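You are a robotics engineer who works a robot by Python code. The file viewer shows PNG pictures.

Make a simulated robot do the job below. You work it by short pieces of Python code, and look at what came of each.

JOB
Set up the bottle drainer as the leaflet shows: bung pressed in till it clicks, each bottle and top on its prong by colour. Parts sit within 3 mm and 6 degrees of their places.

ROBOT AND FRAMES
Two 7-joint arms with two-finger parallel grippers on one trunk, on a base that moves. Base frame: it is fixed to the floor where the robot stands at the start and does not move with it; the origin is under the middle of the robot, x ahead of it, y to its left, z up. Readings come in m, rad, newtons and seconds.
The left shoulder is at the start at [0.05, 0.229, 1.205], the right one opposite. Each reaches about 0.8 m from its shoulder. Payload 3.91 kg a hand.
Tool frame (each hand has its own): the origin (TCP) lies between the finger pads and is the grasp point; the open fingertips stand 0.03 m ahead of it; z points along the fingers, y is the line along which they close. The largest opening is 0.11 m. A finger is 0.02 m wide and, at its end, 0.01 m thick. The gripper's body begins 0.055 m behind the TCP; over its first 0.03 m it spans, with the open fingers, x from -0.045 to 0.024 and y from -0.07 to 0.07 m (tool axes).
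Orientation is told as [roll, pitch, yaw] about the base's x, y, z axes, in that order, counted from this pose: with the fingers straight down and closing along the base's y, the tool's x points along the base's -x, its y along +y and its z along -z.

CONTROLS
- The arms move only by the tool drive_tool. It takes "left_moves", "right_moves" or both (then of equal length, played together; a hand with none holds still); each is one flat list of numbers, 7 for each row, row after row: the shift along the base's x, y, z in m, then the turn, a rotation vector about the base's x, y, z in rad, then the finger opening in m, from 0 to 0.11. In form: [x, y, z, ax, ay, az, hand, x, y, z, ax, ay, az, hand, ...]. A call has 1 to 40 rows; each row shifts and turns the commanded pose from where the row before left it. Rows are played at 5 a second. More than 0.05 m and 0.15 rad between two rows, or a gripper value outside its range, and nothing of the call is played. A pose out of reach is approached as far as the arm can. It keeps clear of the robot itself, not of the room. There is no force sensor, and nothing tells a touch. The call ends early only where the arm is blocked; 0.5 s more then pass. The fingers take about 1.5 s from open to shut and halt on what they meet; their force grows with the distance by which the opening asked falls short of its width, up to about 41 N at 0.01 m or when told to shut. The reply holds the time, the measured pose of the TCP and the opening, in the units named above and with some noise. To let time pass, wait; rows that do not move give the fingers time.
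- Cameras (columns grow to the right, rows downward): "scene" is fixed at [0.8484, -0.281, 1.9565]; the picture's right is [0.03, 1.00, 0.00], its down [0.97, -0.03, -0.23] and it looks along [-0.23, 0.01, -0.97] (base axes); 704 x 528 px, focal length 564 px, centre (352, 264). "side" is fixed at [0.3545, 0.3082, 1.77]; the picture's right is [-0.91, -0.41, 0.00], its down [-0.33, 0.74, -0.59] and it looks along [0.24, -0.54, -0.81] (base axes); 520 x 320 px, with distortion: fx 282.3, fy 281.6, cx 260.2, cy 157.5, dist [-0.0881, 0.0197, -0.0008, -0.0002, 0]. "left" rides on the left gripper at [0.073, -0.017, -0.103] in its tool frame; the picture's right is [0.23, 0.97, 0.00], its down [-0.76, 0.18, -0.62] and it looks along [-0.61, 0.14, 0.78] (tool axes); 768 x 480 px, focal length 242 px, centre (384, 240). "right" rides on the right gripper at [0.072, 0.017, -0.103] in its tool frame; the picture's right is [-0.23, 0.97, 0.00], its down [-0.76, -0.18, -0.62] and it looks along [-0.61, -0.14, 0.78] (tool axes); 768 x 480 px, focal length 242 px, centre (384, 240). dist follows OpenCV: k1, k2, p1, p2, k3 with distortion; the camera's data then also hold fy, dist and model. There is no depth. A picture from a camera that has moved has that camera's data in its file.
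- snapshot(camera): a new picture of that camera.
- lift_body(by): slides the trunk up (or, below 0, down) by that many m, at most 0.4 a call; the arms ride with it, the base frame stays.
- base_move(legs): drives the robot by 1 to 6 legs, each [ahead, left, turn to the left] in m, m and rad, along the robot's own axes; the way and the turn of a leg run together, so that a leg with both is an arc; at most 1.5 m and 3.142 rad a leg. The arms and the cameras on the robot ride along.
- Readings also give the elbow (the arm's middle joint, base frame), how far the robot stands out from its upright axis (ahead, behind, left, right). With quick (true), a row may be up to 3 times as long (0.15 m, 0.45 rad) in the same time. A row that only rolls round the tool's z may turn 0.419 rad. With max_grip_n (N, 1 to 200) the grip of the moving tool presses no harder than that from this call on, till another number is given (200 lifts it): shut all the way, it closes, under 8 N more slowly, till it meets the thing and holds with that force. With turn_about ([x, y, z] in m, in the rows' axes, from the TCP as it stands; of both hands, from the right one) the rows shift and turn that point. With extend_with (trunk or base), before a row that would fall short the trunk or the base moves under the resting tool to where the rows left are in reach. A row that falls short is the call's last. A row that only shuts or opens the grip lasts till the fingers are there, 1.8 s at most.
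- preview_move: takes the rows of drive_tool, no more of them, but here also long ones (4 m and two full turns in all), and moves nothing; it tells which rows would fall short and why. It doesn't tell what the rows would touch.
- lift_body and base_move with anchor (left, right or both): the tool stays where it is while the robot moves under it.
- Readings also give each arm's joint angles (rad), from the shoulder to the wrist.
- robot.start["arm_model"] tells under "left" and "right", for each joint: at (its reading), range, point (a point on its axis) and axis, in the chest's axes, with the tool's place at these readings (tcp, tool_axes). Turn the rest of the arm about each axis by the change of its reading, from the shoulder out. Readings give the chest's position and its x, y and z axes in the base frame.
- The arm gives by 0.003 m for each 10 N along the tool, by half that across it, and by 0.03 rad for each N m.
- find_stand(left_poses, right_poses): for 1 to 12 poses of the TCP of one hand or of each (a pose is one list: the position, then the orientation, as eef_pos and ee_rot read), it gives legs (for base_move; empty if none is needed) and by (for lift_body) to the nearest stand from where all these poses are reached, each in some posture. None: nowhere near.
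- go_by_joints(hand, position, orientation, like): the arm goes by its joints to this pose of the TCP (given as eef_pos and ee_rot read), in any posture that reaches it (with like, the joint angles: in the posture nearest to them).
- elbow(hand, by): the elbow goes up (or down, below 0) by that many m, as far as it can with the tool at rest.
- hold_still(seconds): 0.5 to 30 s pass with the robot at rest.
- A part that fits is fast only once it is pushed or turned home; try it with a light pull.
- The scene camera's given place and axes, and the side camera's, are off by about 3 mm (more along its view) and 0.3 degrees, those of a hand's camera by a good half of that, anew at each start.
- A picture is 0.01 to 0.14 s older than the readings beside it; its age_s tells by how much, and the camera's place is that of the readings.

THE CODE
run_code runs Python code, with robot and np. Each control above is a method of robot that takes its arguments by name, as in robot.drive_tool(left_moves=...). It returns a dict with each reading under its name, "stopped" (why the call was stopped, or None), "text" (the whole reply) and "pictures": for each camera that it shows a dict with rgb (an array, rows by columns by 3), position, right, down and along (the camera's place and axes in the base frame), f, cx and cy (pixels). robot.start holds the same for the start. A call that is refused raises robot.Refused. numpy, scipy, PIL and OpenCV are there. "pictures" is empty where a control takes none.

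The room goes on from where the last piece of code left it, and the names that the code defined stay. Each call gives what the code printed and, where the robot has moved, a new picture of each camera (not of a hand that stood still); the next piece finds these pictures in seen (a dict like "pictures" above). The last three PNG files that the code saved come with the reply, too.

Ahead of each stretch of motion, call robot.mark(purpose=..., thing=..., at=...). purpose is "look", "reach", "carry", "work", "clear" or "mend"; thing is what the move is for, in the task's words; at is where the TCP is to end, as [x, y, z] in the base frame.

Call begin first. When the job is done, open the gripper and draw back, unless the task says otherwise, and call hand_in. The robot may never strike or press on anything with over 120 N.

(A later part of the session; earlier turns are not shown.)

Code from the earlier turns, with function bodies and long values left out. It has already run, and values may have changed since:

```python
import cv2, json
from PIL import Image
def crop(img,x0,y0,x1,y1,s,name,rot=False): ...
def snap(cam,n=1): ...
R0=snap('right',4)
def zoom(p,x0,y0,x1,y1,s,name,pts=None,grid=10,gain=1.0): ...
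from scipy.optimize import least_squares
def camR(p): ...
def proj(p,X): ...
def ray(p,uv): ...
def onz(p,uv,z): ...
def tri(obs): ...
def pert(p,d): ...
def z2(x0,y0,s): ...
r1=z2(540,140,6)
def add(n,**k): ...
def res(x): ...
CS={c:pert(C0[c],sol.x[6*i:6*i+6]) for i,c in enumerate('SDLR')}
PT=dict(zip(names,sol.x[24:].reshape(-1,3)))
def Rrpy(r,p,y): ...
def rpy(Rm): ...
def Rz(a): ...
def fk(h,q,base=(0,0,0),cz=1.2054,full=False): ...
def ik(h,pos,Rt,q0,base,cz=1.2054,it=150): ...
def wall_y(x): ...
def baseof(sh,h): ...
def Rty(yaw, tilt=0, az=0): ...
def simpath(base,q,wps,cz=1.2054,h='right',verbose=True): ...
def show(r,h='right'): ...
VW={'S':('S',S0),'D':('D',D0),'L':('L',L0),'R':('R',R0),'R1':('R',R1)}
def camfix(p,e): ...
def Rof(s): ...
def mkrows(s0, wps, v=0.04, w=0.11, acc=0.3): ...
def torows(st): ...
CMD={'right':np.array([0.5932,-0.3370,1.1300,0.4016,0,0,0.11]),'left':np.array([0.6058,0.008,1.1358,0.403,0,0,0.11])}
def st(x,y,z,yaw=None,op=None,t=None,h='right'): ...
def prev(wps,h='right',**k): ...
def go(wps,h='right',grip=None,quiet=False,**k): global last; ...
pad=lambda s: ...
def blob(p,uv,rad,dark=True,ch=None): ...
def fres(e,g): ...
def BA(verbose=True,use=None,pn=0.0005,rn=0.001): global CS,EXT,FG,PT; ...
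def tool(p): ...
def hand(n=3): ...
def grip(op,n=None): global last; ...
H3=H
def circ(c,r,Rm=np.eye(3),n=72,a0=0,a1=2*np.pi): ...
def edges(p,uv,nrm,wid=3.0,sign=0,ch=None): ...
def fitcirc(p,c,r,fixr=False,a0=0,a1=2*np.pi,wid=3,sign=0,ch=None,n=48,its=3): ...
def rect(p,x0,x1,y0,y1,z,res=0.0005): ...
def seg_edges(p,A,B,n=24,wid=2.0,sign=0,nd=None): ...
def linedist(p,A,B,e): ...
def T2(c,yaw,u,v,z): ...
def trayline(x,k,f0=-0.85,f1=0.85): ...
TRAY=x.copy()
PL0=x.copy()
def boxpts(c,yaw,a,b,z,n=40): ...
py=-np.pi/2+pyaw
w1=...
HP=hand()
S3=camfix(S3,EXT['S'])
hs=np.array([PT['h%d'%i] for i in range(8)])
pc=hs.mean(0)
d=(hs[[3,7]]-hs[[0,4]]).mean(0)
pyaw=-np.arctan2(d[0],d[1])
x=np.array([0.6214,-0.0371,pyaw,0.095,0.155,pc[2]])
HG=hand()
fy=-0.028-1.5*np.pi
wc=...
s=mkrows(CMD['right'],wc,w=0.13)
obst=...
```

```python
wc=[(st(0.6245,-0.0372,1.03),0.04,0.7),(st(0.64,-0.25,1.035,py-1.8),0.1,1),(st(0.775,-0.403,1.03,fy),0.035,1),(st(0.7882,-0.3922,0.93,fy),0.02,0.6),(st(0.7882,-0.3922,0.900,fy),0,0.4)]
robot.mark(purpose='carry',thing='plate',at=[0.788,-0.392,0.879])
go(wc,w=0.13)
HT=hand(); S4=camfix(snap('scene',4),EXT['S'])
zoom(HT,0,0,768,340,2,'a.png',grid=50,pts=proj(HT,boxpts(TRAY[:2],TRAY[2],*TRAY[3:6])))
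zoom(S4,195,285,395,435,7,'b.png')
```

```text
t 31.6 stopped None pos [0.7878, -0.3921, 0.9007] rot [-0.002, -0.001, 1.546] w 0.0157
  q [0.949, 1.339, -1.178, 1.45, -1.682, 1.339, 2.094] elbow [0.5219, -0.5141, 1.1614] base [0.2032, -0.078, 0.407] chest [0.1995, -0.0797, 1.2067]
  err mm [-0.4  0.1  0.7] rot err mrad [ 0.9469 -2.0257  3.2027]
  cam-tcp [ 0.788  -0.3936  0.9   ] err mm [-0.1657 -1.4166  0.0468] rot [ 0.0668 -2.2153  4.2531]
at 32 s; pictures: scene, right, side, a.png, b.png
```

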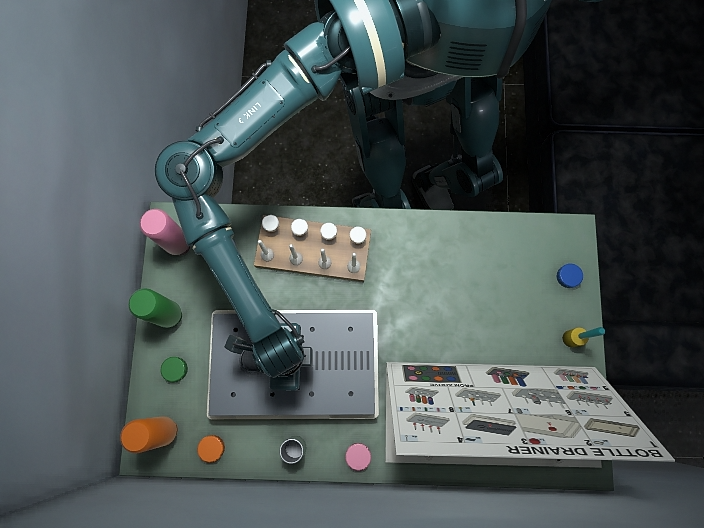

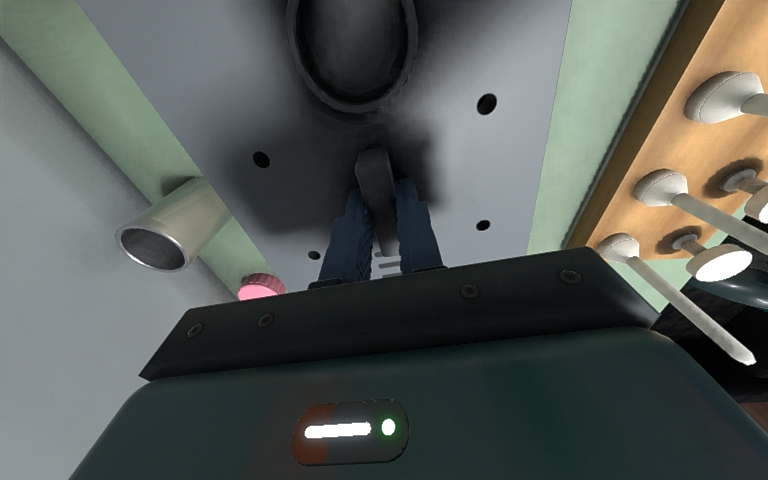

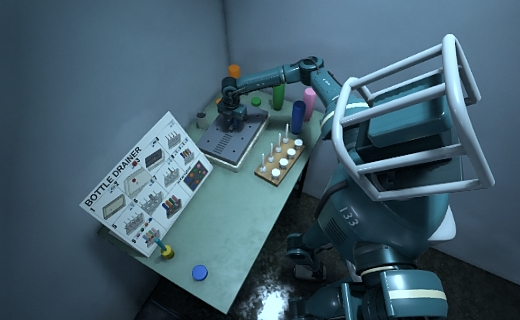

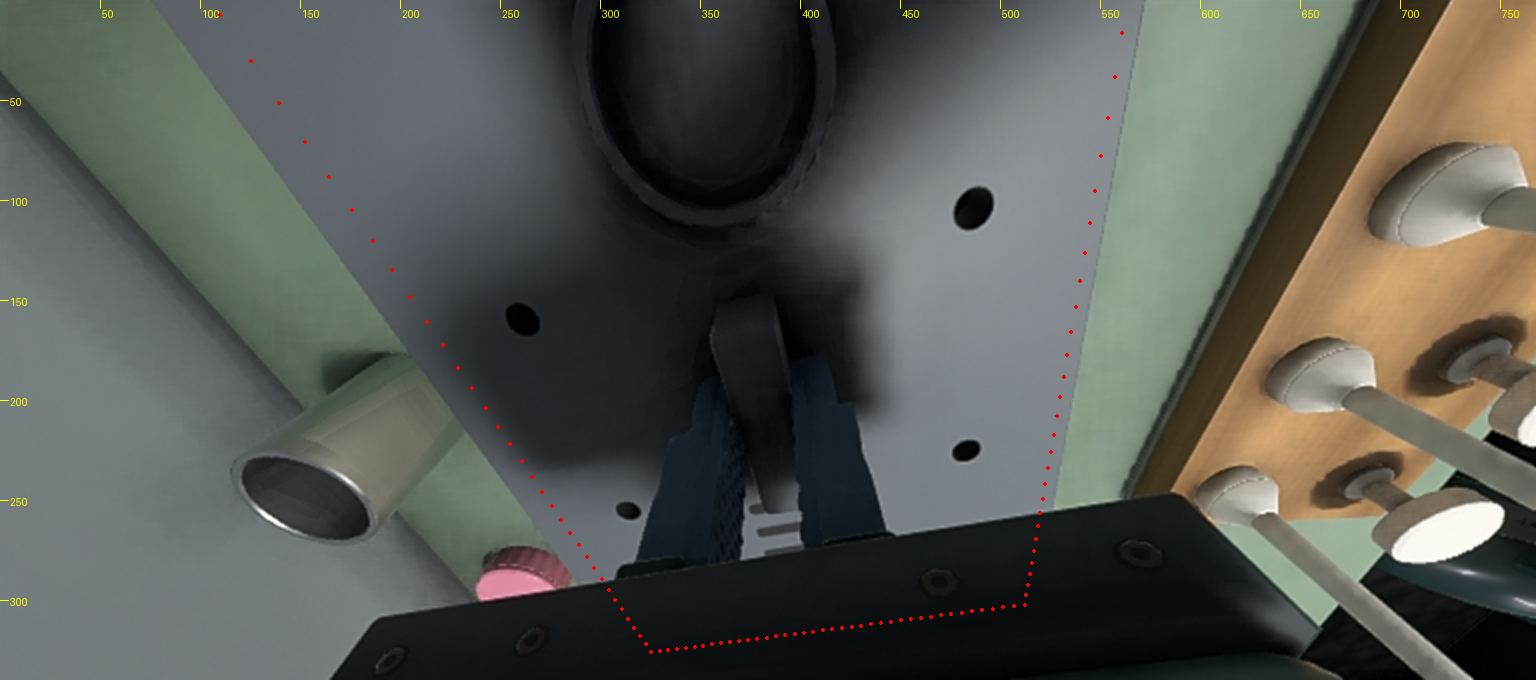

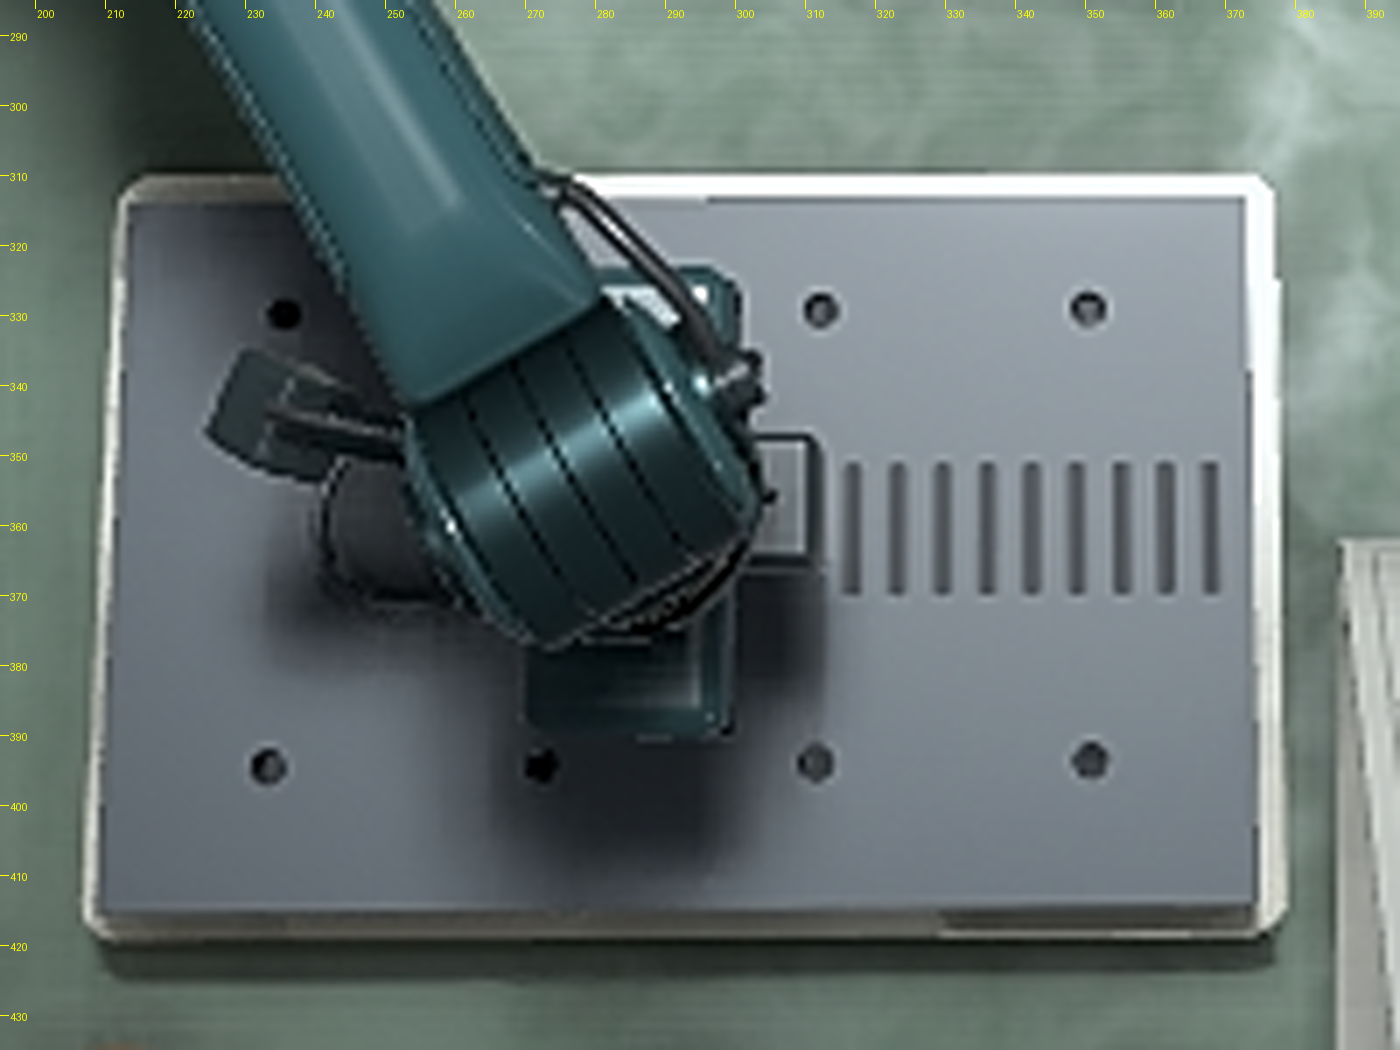

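```python
HL={('n',i):np.array([-0.0609,-0.1108+0.07387*i,0]) for i in range(4)}; HL.update({('f',i):np.array([0.0609,-0.1108+0.07387*i,0]) for i in range(4)})
def plate_from_scene(Sx,c,yaw,z,keys,fitz=False):
    ob=[];
    for k in keys:
        X=T2(c,yaw,*HL[k][:2],z); cc,r,m,_=fitcirc(Sx,X,0.0046,sign=1,wid=1.6,fixr=False); ob.append(proj(Sx,cc)[0])
    ob=np.array(ob)
    f=lambda x:(proj(Sx,np.array([T2(x[:2],x[2],*HL[k][:2],x[3] if fitz else z) for k in keys]))-ob).ravel()
    s=least_squares(f,np.r_[c[:2],yaw,z],x_scale=0.001); print('  plate',s.x,'res',np.round(s.fun,2)); return s.x
S4=camfix(snap('scene',6),EXT['S'])
ks=[('n',0),('n',2),('n',3),('f',0),('f',2),('f',3)]
x=plate_from_scene(S4,(0.789,-0.3925),-0.03,0.8677,ks); plate_from_scene(S4,x[:2],x[2],0.8677,ks,True)
print('plate centre',T2(x[:2],x[2],0.0029,0,0))
# tray again, with the present calibration
xt=TRAY.copy(); spec=[('S',k,-.85,.85) for k in 'nflr']+[('R1','n',-.85,.85),('R1','l',-.85,.6),('R1','r',-.85,.4),('R1','f',-.3,.85)]
for it in range(2):
    E=[seg_edges(CS[v],*trayline(xt,k,a,b)[:2],wid=1.5,sign=-1,nd=trayline(xt,k)[2])[0] for v,k,a,b in spec]
    xt=least_squares(lambda x:np.concatenate([linedist(CS[v],*trayline(x,k)[:2],e) for (v,k,a,b),e in zip(spec,E)]),xt,loss='cauchy',f_scale=0.3,x_scale=0.001).x
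TRAY=xt; print('tray',TRAY)
for n,X in [('a',(261,159)),('b',(487,104))]:
    c,r,m,_=fitcirc(HT,onz(HT,X,HT['tp'][2]-0.0328),0.0046,sign=1,wid=3); print(c,r,HT['tR'].T@(c-HT['tp']))
```

```text
plate [ 0.7899 -0.3912 -0.0234  0.8677] res [-0.04 -0.14 -0.04 -0.08  0.01 -0.13 -0.28  0.09  0.17  0.05  0.17  0.17]
  plate [ 0.7897 -0.3915 -0.0234  0.8648] res [ 0.12 -0.04 -0.07  0.01 -0.12 -0.04 -0.1   0.01  0.14 -0.03  0.03  0.09]
plate centre [ 0.7928 -0.3913  0.    ]
tray [ 0.7921 -0.3919 -0.0283  0.1049  0.1647  0.8408]
[ 0.8485 -0.4317  0.8672] 0.004570900875262365 [ 0.0366 -0.0612  0.0329]
[ 0.7278 -0.429   0.8672] 0.004612282167291184 [0.0368 0.0595 0.0327]
at 32 s; pictures: none, as the robot has not moved
```

```python
go([(st(0.7877,-0.3924,0.893,fy-0.005),0.002,0.2),(st(0.7877,-0.3924,0.877,fy-0.005),0,0.1)])
HT2=hand(); S5=camfix(snap('scene',6),EXT['S'])
x=plate_from_scene(S5,(0.789,-0.3918),-0.028,HT2['tp'][2]-0.0328,ks)
zoom(S5,195,285,395,435,7,'b.png')
```

```text
t 33.2 stopped None pos [0.7874, -0.392, 0.8822] rot [-0.002, -0.001, 1.54] w 0.0157
  q [0.965, 1.319, -1.244, 1.419, -1.677, 1.29, 2.094] elbow [0.5262, -0.5116, 1.1568] base [0.2032, -0.078, 0.407] chest [0.1972, -0.0784, 1.2065]
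  err mm [-0.3  0.4  5.2] rot err mrad [ 0.9357 -2.0309  2.2027]
  cam-tcp [ 0.7879 -0.3925  0.8835] err mm [ 0.1608 -0.1369  6.4923] rot [-0.623  -1.8948  1.4269]
  plate [ 0.7895 -0.3917 -0.0293  0.8507] res [-0.09  0.1   0.1  -0.09  0.   -0.16 -0.06 -0.11  0.02  0.12  0.03  0.12]
at 33 s; pictures: scene, right, side, b.png
```

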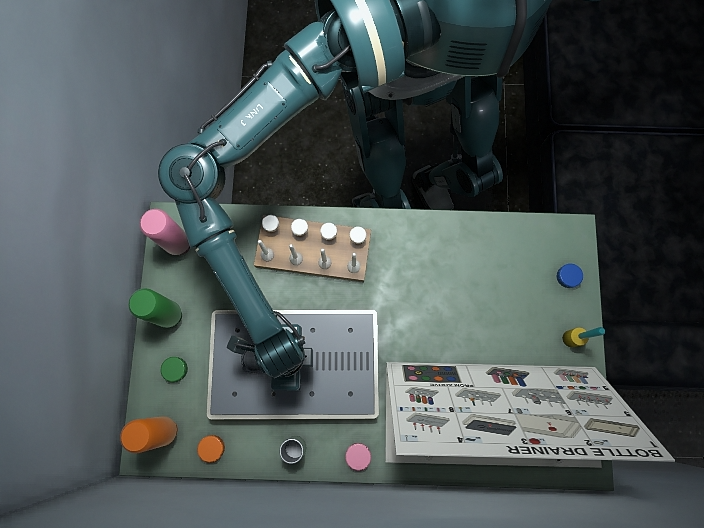

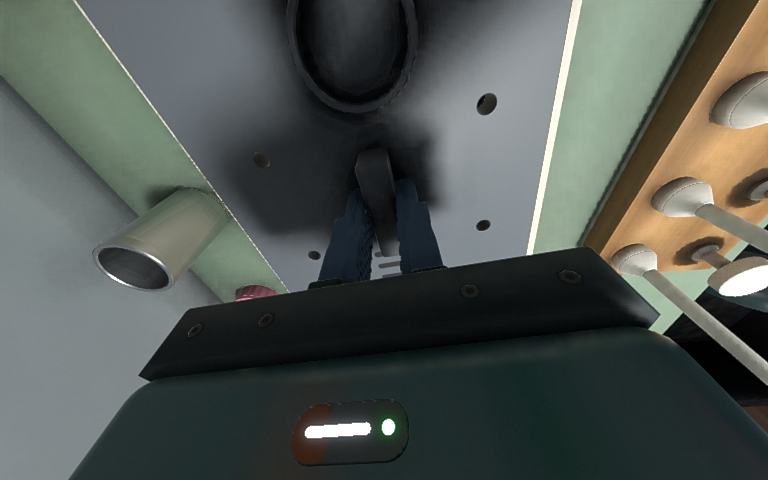

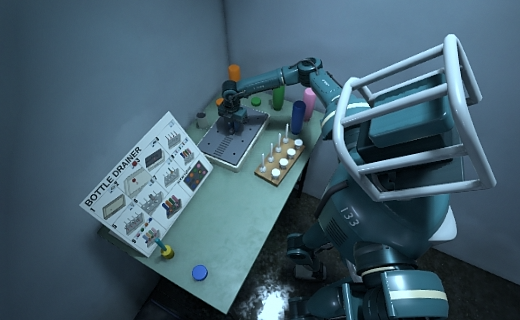

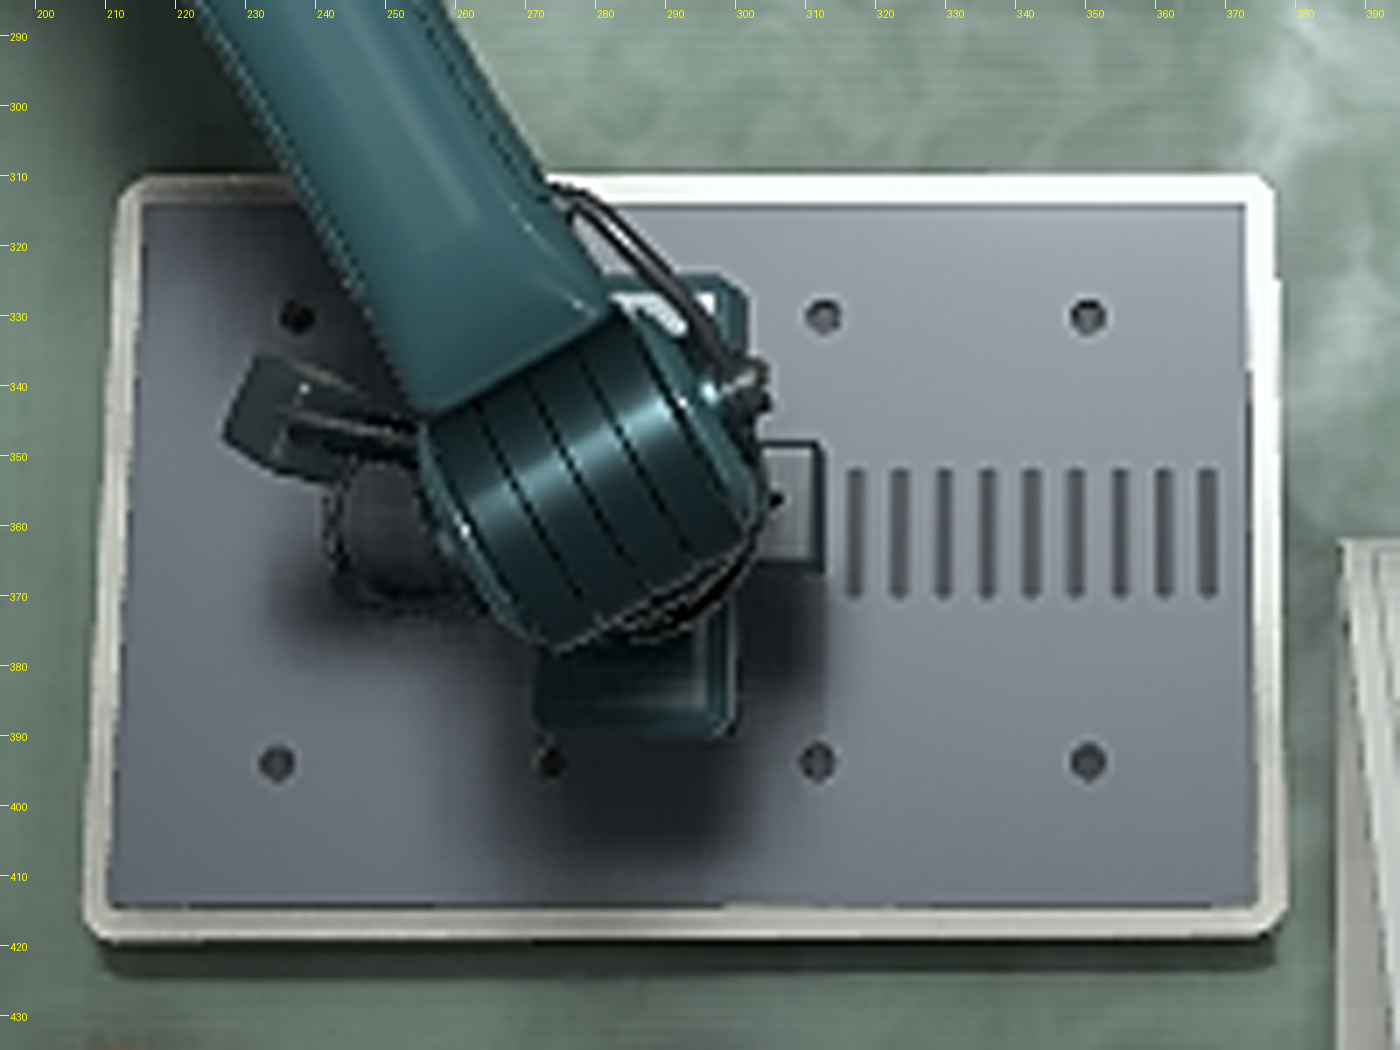

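```python
lf=[tri([(CS['S'],a),(CS['D'],b)]) for a,b in zip([[674.7,461.5],[396.3,455.0],[386.7,362.3],[595.2,367.0]],[[70+63/7,100+737/7],[70+692/7,100+75/7],[70+1003/7,100+470/7],[70+548/7,100+1103/7]])]
def rectleaf(p,u0,u1,v0,v1,res):
    ex=lf[2]-lf[3]; ex/=np.linalg.norm(ex); ey=(lf[0]+lf[1]-lf[2]-lf[3])/2; ey-=ex*(ey@ex); ey/=np.linalg.norm(ey)
    U,V=np.meshgrid(np.arange(u0,u1,res),np.arange(v1,v0,-res)); X=lf[3]+U.reshape(-1,1)*ex+V.reshape(-1,1)*ey
    uv=proj(p,X)-0.5
    return cv2.remap(p['rgb'],uv[:,0].reshape(U.shape).astype(np.float32),uv[:,1].reshape(U.shape).astype(np.float32),cv2.INTER_CUBIC)
im=rectleaf(CS['R2'],0.0,0.26,-0.005,0.08,0.00017); Image.fromarray(np.clip(255*(im/255.)**0.7,0,255).astype(np.uint8)).save('a.png')
zoom(R0,550,180,700,230,10,'b.png',gain=1.3)
print('table height from the blue top',[tri([(CS['S'],(595.2,215.0)),(CS['R'],r1(1364,92)),(CS['R1'],(761.0,108.5))])])
zoom(HT2,480,0,768,300,4,'c.png',gain=1.4)
```

```text
table height from the blue top [array([0.4948, 0.2548, 0.7986])]
at 33 s; pictures: a.png, b.png, c.png
```

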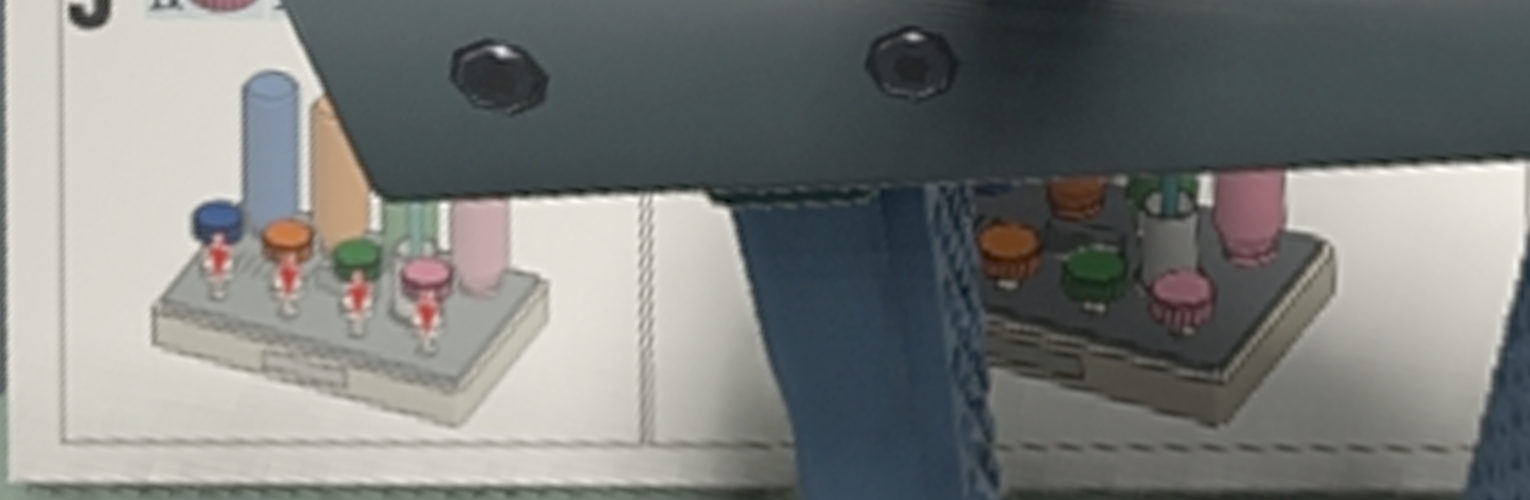

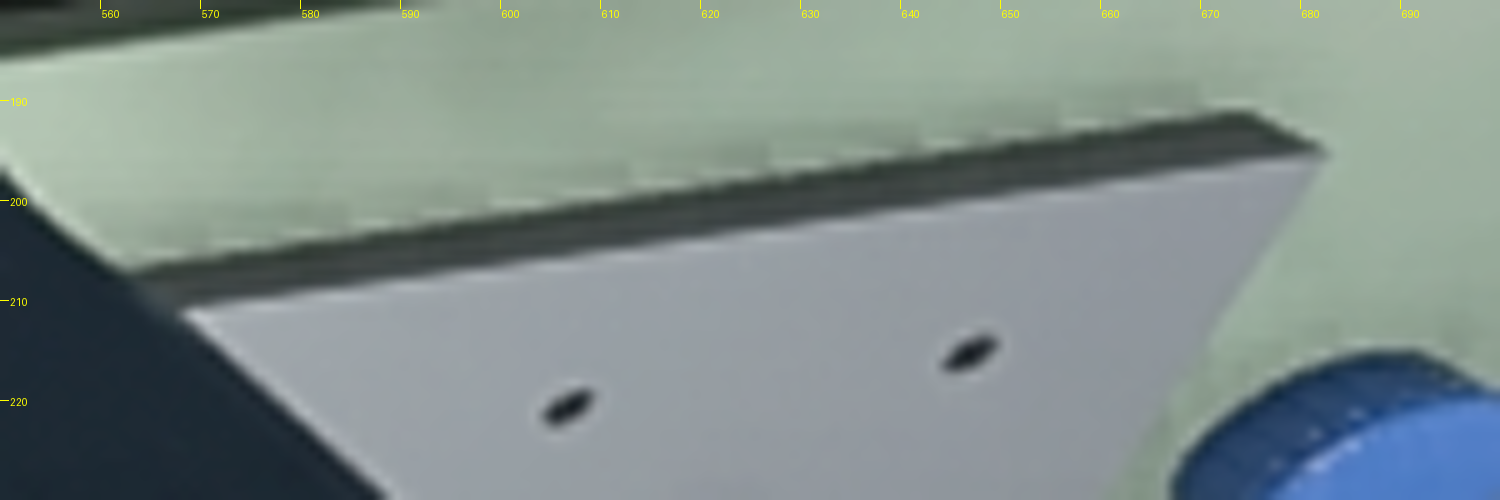

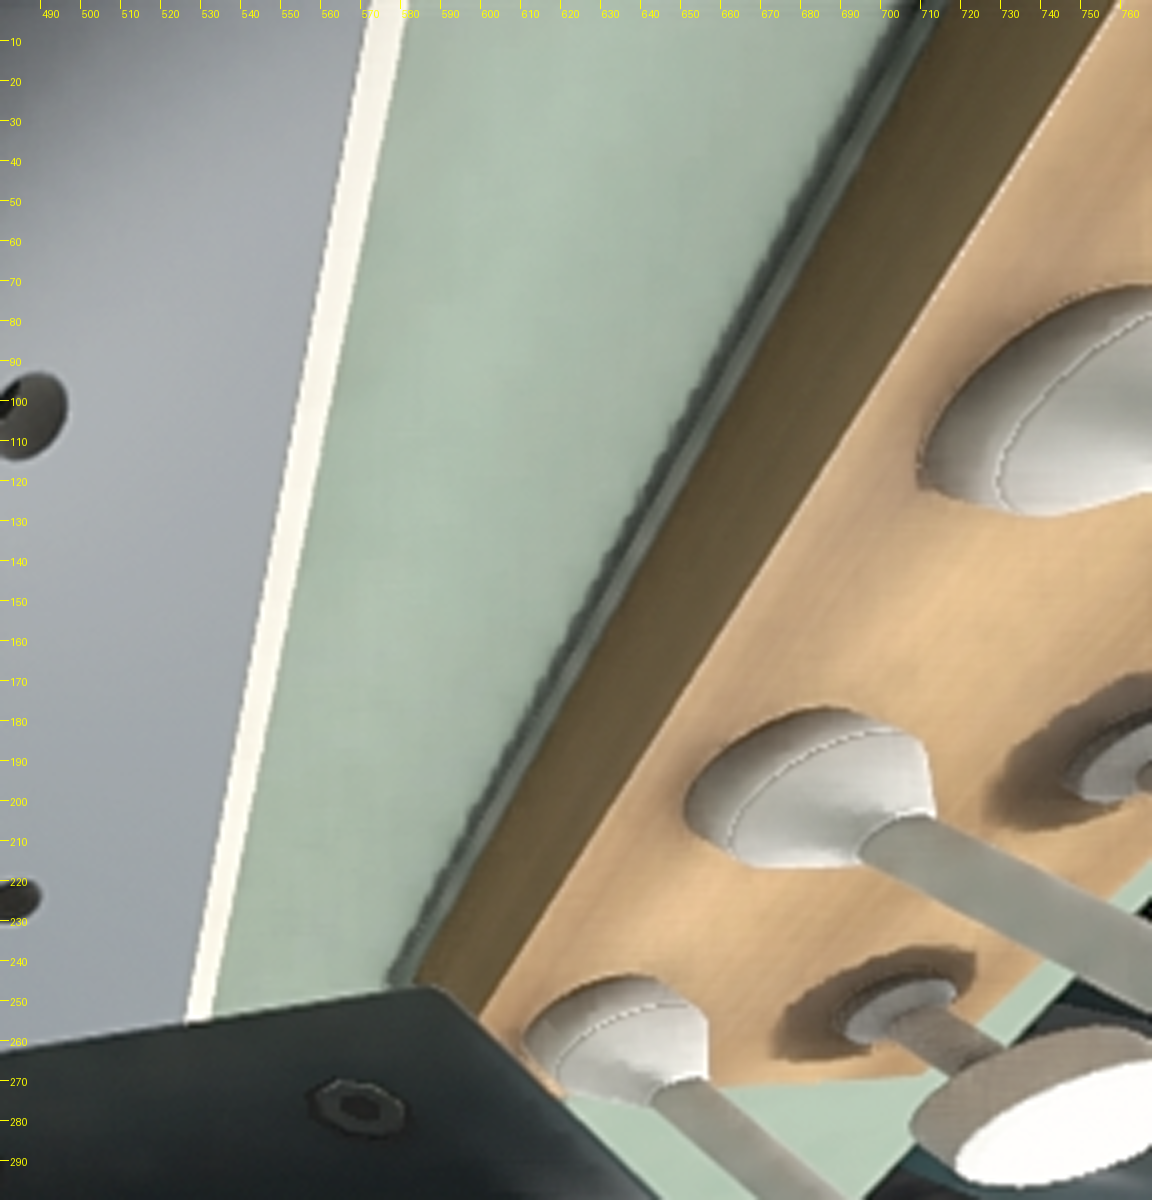

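```python
ZT=0.800; YP=-1.74
robot.mark(purpose='clear',thing='plate',at=[0.788,-0.392,0.93])
go([(st(0.7877,-0.3924,0.8825,op=0.034),0,0.6)])
robot.mark(purpose='reach',thing='tall prong',at=[0.569,-0.445,0.915])
t=PT['t0']
w=[(st(0.7877,-0.3924,0.97,op=0.034),0.04,0.8),(st(t[0],t[1],1.0,YP,0.03),0.03,1),(st(t[0],t[1],0.917,YP,0.03),0,0.6)]
prev(w,w=0.145)
go(w,w=0.145)
H=hand(); S6=camfix(snap('scene',6),EXT['S'])
zoom(H,280,60,500,280,5,'a.png',pts=proj(H,np.r_[circ([t[0],t[1],0.824],0.013,n=24),circ([t[0],t[1],0.832],0.013,n=24),[t]]))
x=plate_from_scene(S6,(0.7895,-0.3917),-0.029,0.850,list(HL),True)
```

```text
t 34.6 stopped None pos [0.7877, -0.3918, 0.882] rot [-0.001, 0.0, 1.534] w 0.0337
  q [0.965, 1.321, -1.244, 1.422, -1.677, 1.292, 2.101] elbow [0.5262, -0.5116, 1.1568] base [0.2032, -0.078, 0.407] chest [0.1983, -0.0793, 1.2054]
  err mm [ 0.   0.6 -0.5] rot err mrad [-0.0349 -0.9994 -3.7963]
28 rows: every row is in reach
t 40.6 stopped None pos [0.5683, -0.445, 0.9183] rot [0.003, 0.004, -1.743] w 0.0293
  q [1.033, 2.039, -1.609, 2.218, -1.702, 1.009, -0.784] elbow [0.3454, -0.5719, 1.2667] base [0.2032, -0.078, 0.407] chest [0.1983, -0.0793, 1.2059]
  err mm [-0.7014  0.0878  1.3   ] rot err mrad [ 3.4322 -3.6359 -3.006 ]
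  cam-tcp [ 0.5685 -0.4459  0.9166] err mm [-0.5473 -0.7643 -0.4267] rot [ 2.2498 -6.0544 -4.3017]
  plate [ 0.7894 -0.3918 -0.0291  0.8484] res [-0.04  0.02 -0.1  -0.    0.12  0.02 -0.07 -0.07  0.09 -0.08 -0.05 -0.    0.06  0.04 -0.02  0.08]
at 41 s; pictures: scene, right, side, a.png
```

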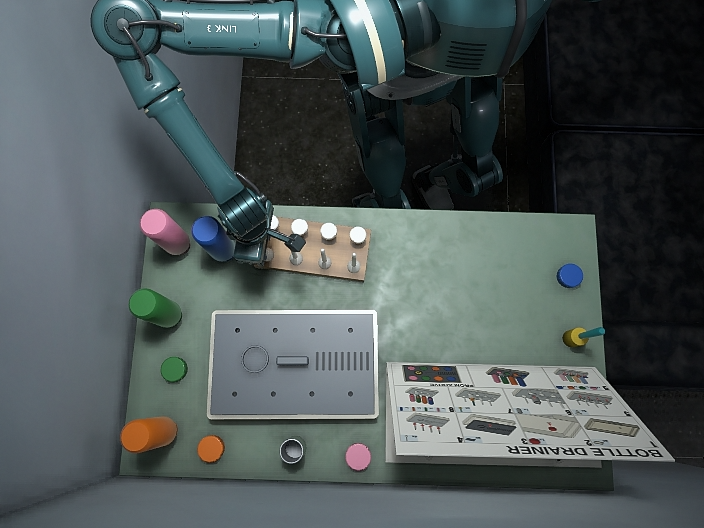

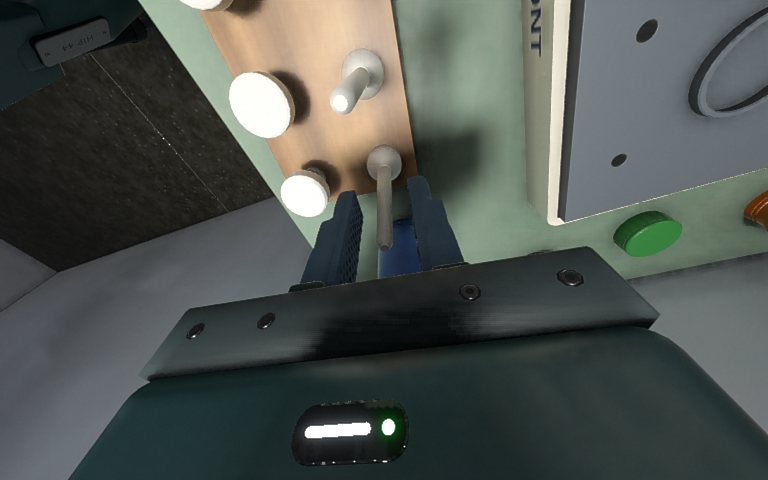

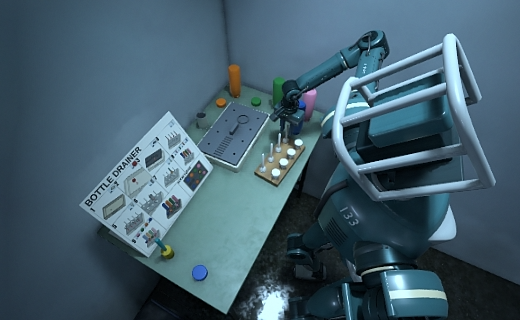

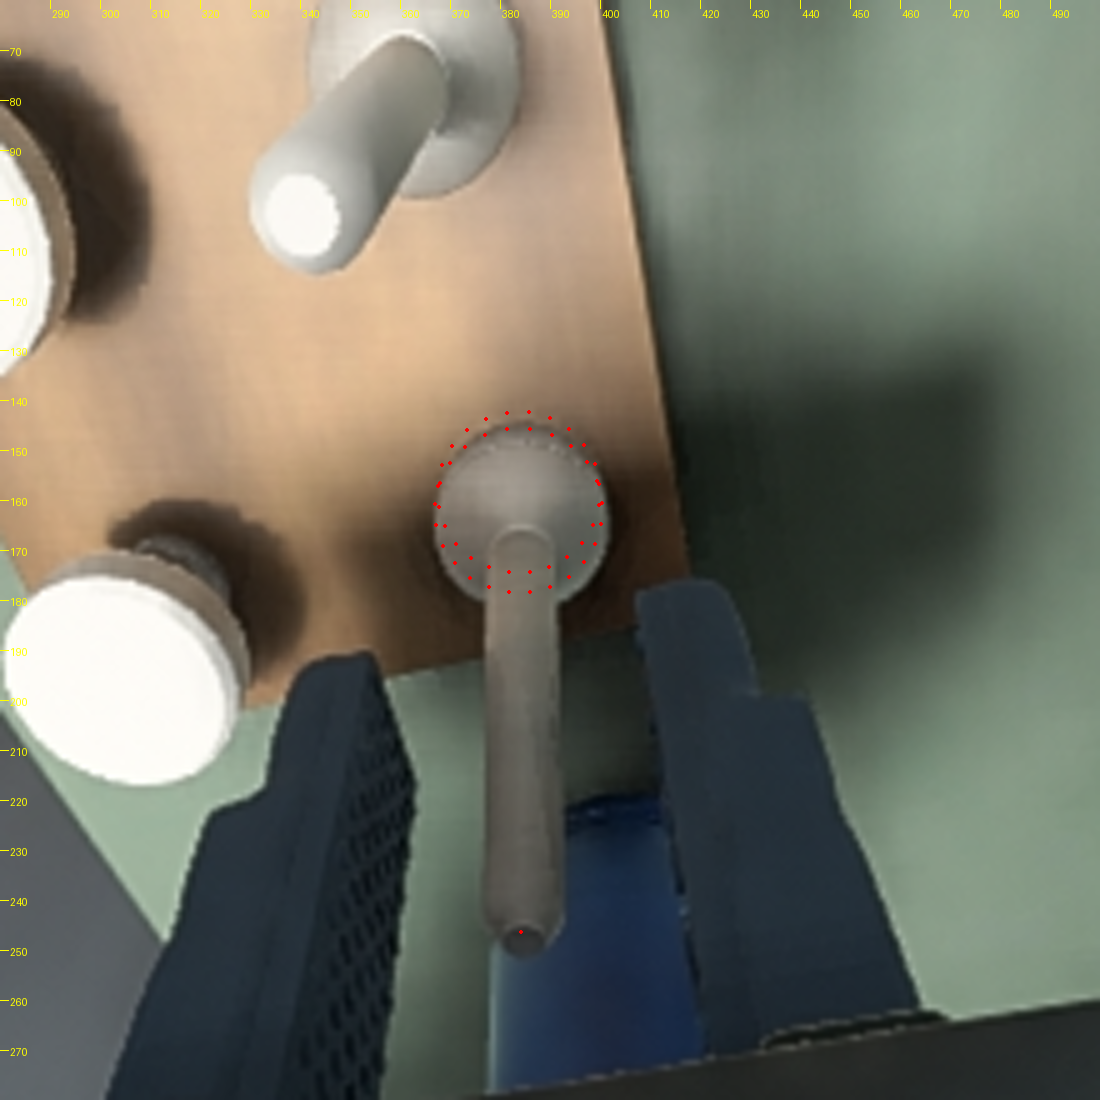

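```python
HA=H
PLATE=np.array([0.7894,-0.3918,-0.0291,0.8495])
def circ_edges(p,c,r,a0,a1,wid,sign=0,n=30,Rm=np.eye(3),ch=None):
    uv=proj(p,circ(c,r,Rm,n,a0,a1)); uv2=proj(p,circ(c,r+1e-4,Rm,n,a0,a1)); ta=proj(p,circ(c,r,Rm,n,a0+.01,a1+.01))-uv
    nr=np.c_[ta[:,1],-ta[:,0]]; nr/=np.linalg.norm(nr,axis=1)[:,None]; nr*=np.sign(((uv2-uv)*nr).sum(1))[:,None]
    return edges(p,uv,nr,wid,sign,ch)[0]
def circ_res(p,c,r,e):
    X=onz(p,e,c[2]); d=X-c; q=c+d/np.linalg.norm(d,axis=1)[:,None]*r
    ta=np.c_[-d[:,1],d[:,0],0*d[:,0]]; u=proj(p,q); tu=proj(p,q+ta*0.01)-u; nr=np.c_[tu[:,1],-tu[:,0]]; nr/=np.linalg.norm(nr,axis=1)[:,None]
    return ((e-u)*nr).sum(1)
def revpts(c,prof,n=36): return np.vstack([circ([c[0],c[1],z],r,n=n) for r,z in prof])
prof=[(0.0135,0.824),(0.0135,0.834),(0.0053,0.848)]
mp=[(0.009,0.824),(0.009,0.828),(0.0165,0.851),(0.0165,0.859)]
zoom(HT,580,50,768,380,5,'a.png',pts=proj(HT,np.vstack([revpts(PT['t%d'%i],prof) for i in (1,2,3)]+[revpts(PT['m%d'%i],mp) for i in (2,3)]+[[PT['t3']]])),gain=1.2)
zoom(HA,220,30,420,230,6,'b.png',pts=proj(HA,np.vstack([revpts(PT['t%d'%i],prof) for i in (0,1)]+[revpts(PT['m%d'%i],mp) for i in (0,1)]+[[PT['t1']]])),gain=1.2)
```

```text
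at 41 s; pictures: a.png, b.png
```

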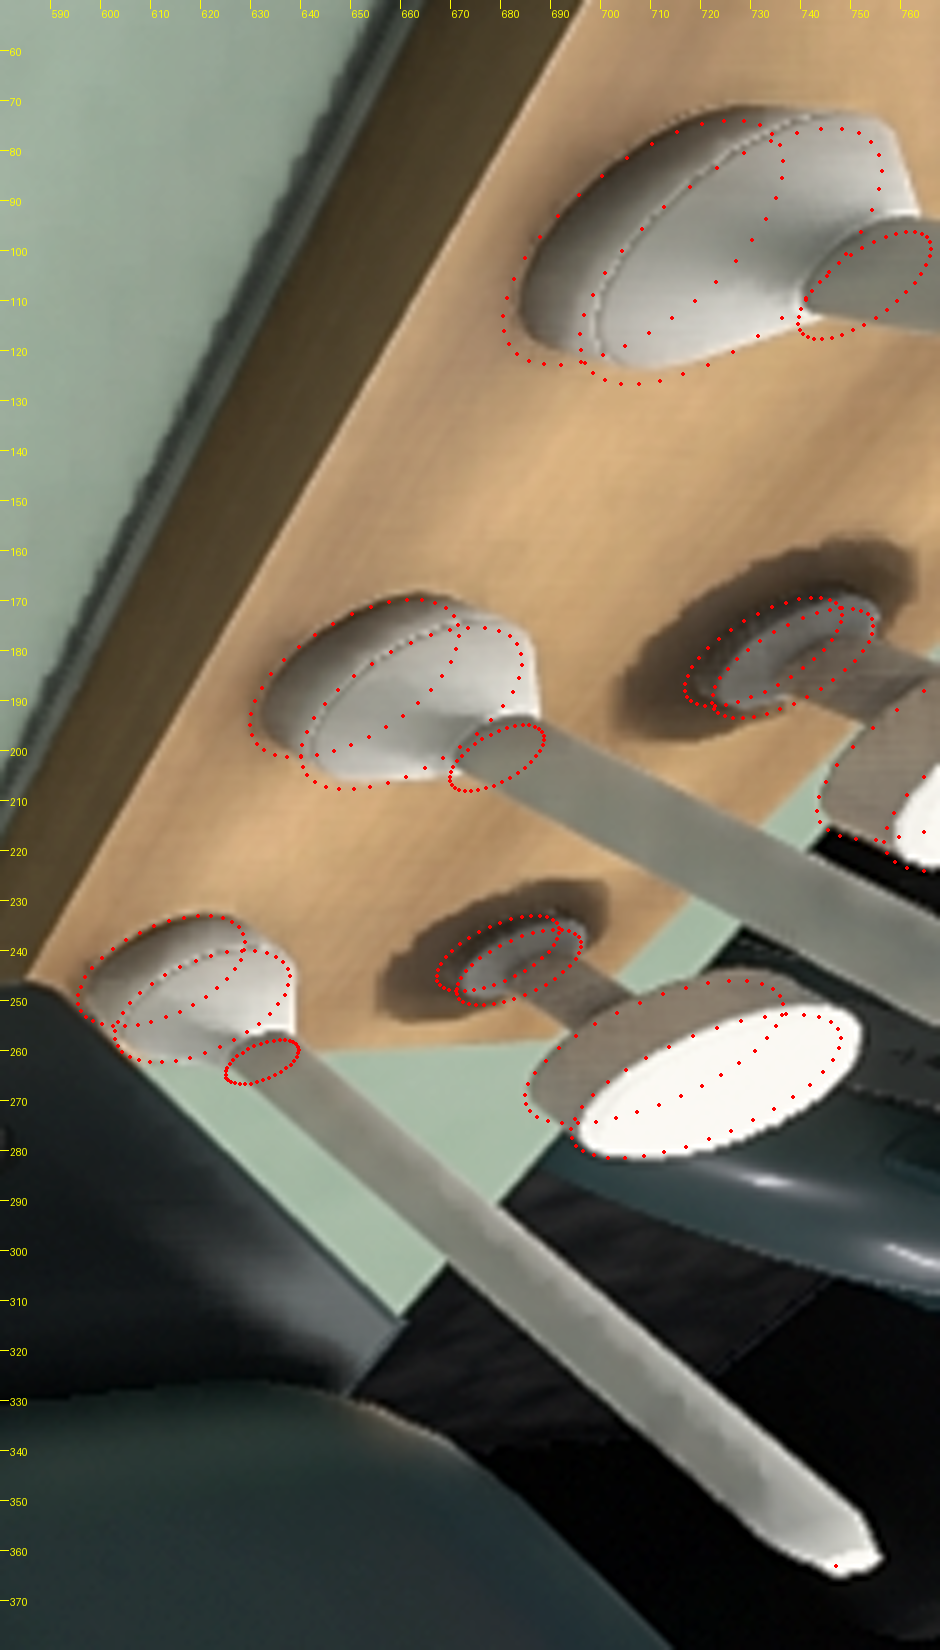

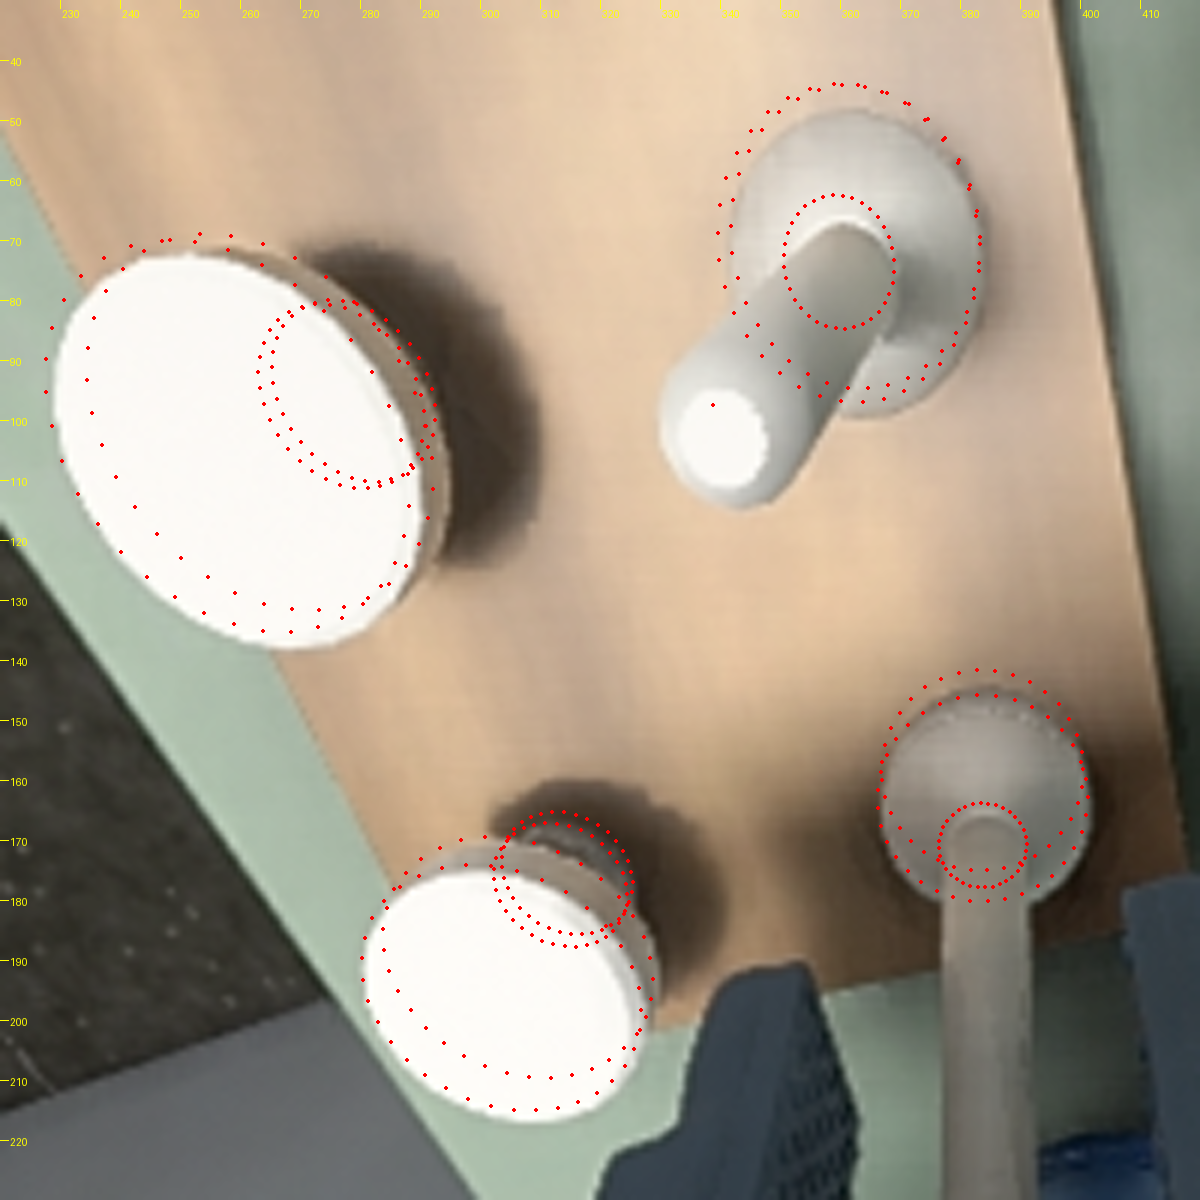

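```python
VW['HT']=('R',HT['raw']); VW['HT2']=('R',HT2['raw']); VW['HA']=('R',HA['raw']); VW['S6']=('S',snap('scene',6))
def holeX(k,P_=None):
    P_=PLATE if P_ is None else P_; return T2(P_[:2],P_[2],*HL[k][:2],P_[3])
for k in HL:
    c,r,m,_=fitcirc(S6,holeX(k),0.0046,sign=1,wid=1.6); add('%s%d'%k,S6=tuple(proj(S6,c)[0]))
def addc(n,vn,p,X,r,**k):
    c,r,m,_=fitcirc(p,X,r,**k); print(n,vn,np.round((c-X)*1000,1),'r %.2f m %.2f'%(r*1000,m)); add(n,**{vn:tuple(proj(p,c)[0])})
for k in [('n',0),('n',1)]: addc('%s%d'%k,'HA',HA,holeX(k),0.0046,sign=1,wid=4)
for k in [('n',1),('n',2),('f',2)]: addc('%s%d'%k,'HT2',HT2,holeX(k),0.0046,sign=1,wid=3)
for n,vn,p in [('m0','HA',HA),('m1','HA',HA),('m3','HT',HT),('m1','R1',CS['R1']),('m2','R1',CS['R1']),('m3','R1',CS['R1'])]:
    addc(n,vn,p,PT[n],0.0165,sign=-1,wid=4)
for i in range(4):
    addc('m%d'%i,'S',CS['S'],PT['m%d'%i],0.0165,sign=-1,wid=2); addc('m%d'%i,'R',CS['R'],PT['m%d'%i],0.0165,sign=-1,wid=2)
add('t0',HA=(280+522/5,60+941/5)); add('t1',HA=(220+723/6,30+438/6)); add('t3',HT=(580+855/5,50+1563/5))
for n,vn,p,k in [('b1','HA',HA,{}),('b0','HA',HA,{}),('b1','HT',HT,{}),('b2','HT',HT,{}),('b3','HT',HT,{}),('b2','HT2',HT2,{}),('b3','HT2',HT2,{})]+[('b%d'%i,'R1',CS['R1'],{}) for i in range(4)]+[('b%d'%i,'S',CS['S'],{}) for i in range(4)]:
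    X=np.r_[PT['t'+n[1]][:2]-[0,0.001],0.834]; addc(n,vn,p,X,0.0132,wid=2.0,its=4)
BA(use=['n0','n1','n2','n3','f0','f1','f2','f3']+[a+str(i) for a in 'mtb' for i in range(4)],pn=0.0007,rn=0.001)
```

```text
n0 HA [-1.5 -0.9  0. ] r 4.53 m 0.06
n1 HA [-1.6 -1.3  0. ] r 4.63 m 0.03
n1 HT2 [-0.6 -0.2  0. ] r 4.74 m 0.04
n2 HT2 [-0.5 -0.1  0. ] r 4.56 m 0.05
f2 HT2 [-0.3 -0.2  0. ] r 4.53 m 0.06
m0 HA [-0.4 -1.2  0. ] r 16.79 m 0.11
m1 HA [ 0.1 -1.5  0. ] r 16.75 m 0.05
m3 HT [-2.1 -0.4  0. ] r 17.53 m 0.25
m1 R1 [0.2 0.3 0. ] r 16.69 m 0.10
m2 R1 [0.3 0.3 0. ] r 16.81 m 0.08
m3 R1 [0.3 0.2 0. ] r 16.96 m 0.13
m0 S [-0.1  0.2  0. ] r 16.65 m 0.20
m0 R [ 0.7 -0.3  0. ] r 17.48 m 0.34
m1 S [0.4 0.3 0. ] r 16.60 m 0.26
m1 R [ 0.9 -0.1  0. ] r 17.35 m 0.32
m2 S [0.3 0.1 0. ] r 16.64 m 0.25
m2 R [1.1 0.1 0. ] r 17.43 m 0.28
m3 S [0.3 0.  0. ] r 16.58 m 0.23
m3 R [1.  0.3 0. ] r 17.49 m 0.23
b1 HA [-0.3 -0.9  0. ] r 13.36 m 0.15
b0 HA [-0.1 -0.3  0. ] r 13.77 m 0.20
b1 HT [-0.8 -0.6  0. ] r 13.44 m 0.48
b2 HT [-0.2 -0.6  0. ] r 14.00 m 0.39
b3 HT [ 0.1 -0.1  0. ] r 14.23 m 0.48
b2 HT2 [-0.2  0.9  0. ] r 13.85 m 0.48
b3 HT2 [0.4 1.5 0. ] r 14.17 m 0.72
b0 R1 [0.4 0.7 0. ] r 13.25 m 0.23
b1 R1 [0.7 1.1 0. ] r 12.81 m 0.33
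b2 R1 [0.8 1.4 0. ] r 12.67 m 0.31
b3 R1 [0.9 1.4 0. ] r 13.10 m 0.23
b0 S [2.4 0.1 0. ] r 12.78 m 0.85
b1 S [ 1.8 -0.   0. ] r 12.73 m 0.71
b2 S [3.2 1.3 0. ] r 13.18 m 0.71
b3 S [1.8 0.9 0. ] r 14.03 m 0.51
[[-2.3815  3.987  -2.8157 -1.9581  2.1475 -2.6562]
 [-0.1089 -1.2315 -1.1299  2.5261  0.7753  1.0653]
 [ 1.1061  0.4257  0.9965  1.8657 -0.9636  0.9493]
 [-0.0015 -0.3287  5.042  -1.5497 -0.1377 -2.1716]] [ 9.487   0.8282 29.299 ]
[[ 0.1189  0.2247 -0.0875 -0.0744  0.2235 -0.1761]
 [-0.3277 -0.402  -0.1525 -0.0998  0.5501 -0.7413]
 [-0.2528  0.3888  0.8541  0.6649 -0.3523 -0.3672]
 [ 0.3187 -0.2807 -0.3514 -0.4655 -0.036   0.4063]
 [-0.2474 -0.5571  0.0649 -0.1664  0.082  -0.0892]
 [-0.5416 -0.5846 -0.2789 -0.0072  0.1131  0.3282]
 [ 0.5668  0.6972 -0.2253  0.3104 -0.4441 -0.4234]
 [-0.0321 -0.1166 -0.6749 -0.1809 -0.246  -0.0296]
 [ 0.1796  0.8973  0.8204  0.1617 -0.3884  0.6512]] ['L', 'R', 'R1', 'R2', 'R3', 'R2c', 'HT', 'HT2', 'HA'] rms 0.6378749529796792
m0 [ 0.5096 -0.4359  0.859 ] maxres 0.11
m1 [ 0.5196 -0.3768  0.8589] maxres 0.45
m2 [ 0.5297 -0.3176  0.859 ] maxres 0.29
m3 [ 0.5398 -0.2585  0.8591] maxres 0.11
t0 [ 0.5686 -0.4458  0.9329] maxres 0.31
t1 [ 0.5787 -0.3868  0.9321] maxres 0.40
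t2 [ 0.5887 -0.3278  0.933 ] maxres 0.15
t3 [ 0.5988 -0.2687  0.9327] maxres 0.14
n0 [ 0.7247 -0.5012  0.8495] maxres 0.05
n1 [ 0.727  -0.4274  0.8493] maxres 0.12
n2 [ 0.7293 -0.3538  0.8492] maxres 0.05
f2 [ 0.8508 -0.3574  0.8491] maxres 0.00
b1 [ 0.579  -0.3871  0.8338] maxres 0.51
b0 [ 0.5689 -0.4469  0.8305] maxres 0.43
b2 [ 0.5895 -0.3279  0.8335] maxres 0.98
b3 [ 0.5998 -0.2686  0.8334] maxres 0.20
at 41 s; pictures: none, as the robot has not moved
```

```python
S6=camfix(VW['S6'][1],EXT['S'])
x=plate_from_scene(S6,PLATE[:2],PLATE[2],0.8493,list(HL)); PLATE=x.copy()
grip(0.0)
HB=hand()
f=holeX(('f',0)); print(f)
robot.mark(purpose='carry',thing='tall prong',at=[f[0],f[1],0.943])
c=CMD['right']
w=[(st(c[0],c[1],0.94),0.003,0.3),(st(c[0],c[1],1.005),0.03,0.8),(st(f[0],f[1],1.005),0.025,1),(st(f[0],f[1],0.972),0,0.5)]
go(w)
H=hand()
zoom(H,230,0,530,280,5,'a.png',pts=proj(H,np.vstack([circ(holeX(k),0.0046,n=12) for k in HL]+[circ(H['tp']+H['tR']@[0,0,0.0834],0.0133,n=24)])),gain=1.3)
Dn=snap('side',4); zoom(Dn,200,70,280,150,12,'b.png',gain=1.3)
```

```text
plate [ 0.789  -0.3924 -0.0302  0.8493] res [-0.07  0.01 -0.11 -0.02  0.14  0.   -0.04 -0.09  0.05 -0.07 -0.07  0.02  0.07  0.05  0.03  0.1 ]
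t 41.4 stopped None pos [0.5683, -0.445, 0.9183] rot [0.003, 0.004, -1.743] w 0.0072
  q [1.033, 2.039, -1.609, 2.218, -1.702, 1.009, -0.784] elbow [0.3454, -0.5719, 1.2667] base [0.2032, -0.078, 0.407] chest [0.1983, -0.0794, 1.2059]
  cam-tcp [ 0.5683 -0.4459  0.9166] err mm [-0.6688 -0.763  -0.4216] rot [ 2.2329 -5.9146 -4.4049]
[ 0.8465 -0.5049  0.8493]
t 44.6 stopped None pos [0.8455, -0.5044, 0.9716] rot [0.003, 0.006, -1.743] w 0.0072
  q [1.141, 1.258, -1.072, 0.923, -1.724, 1.56, -1.363] elbow [0.5436, -0.4954, 1.1654] base [0.2032, -0.078, 0.407] chest [0.1988, -0.0805, 1.2055]
  err mm [-0.9814  0.5402 -0.4   ] rot err mrad [ 5.4032 -3.9756 -3.009 ]
  cam-tcp [ 0.8463 -0.5044  0.9727] err mm [-0.1981  0.5662  0.6972] rot [ 3.2394 -2.8716 -3.4283]
at 45 s; pictures: scene, right, side, a.png, b.png
```

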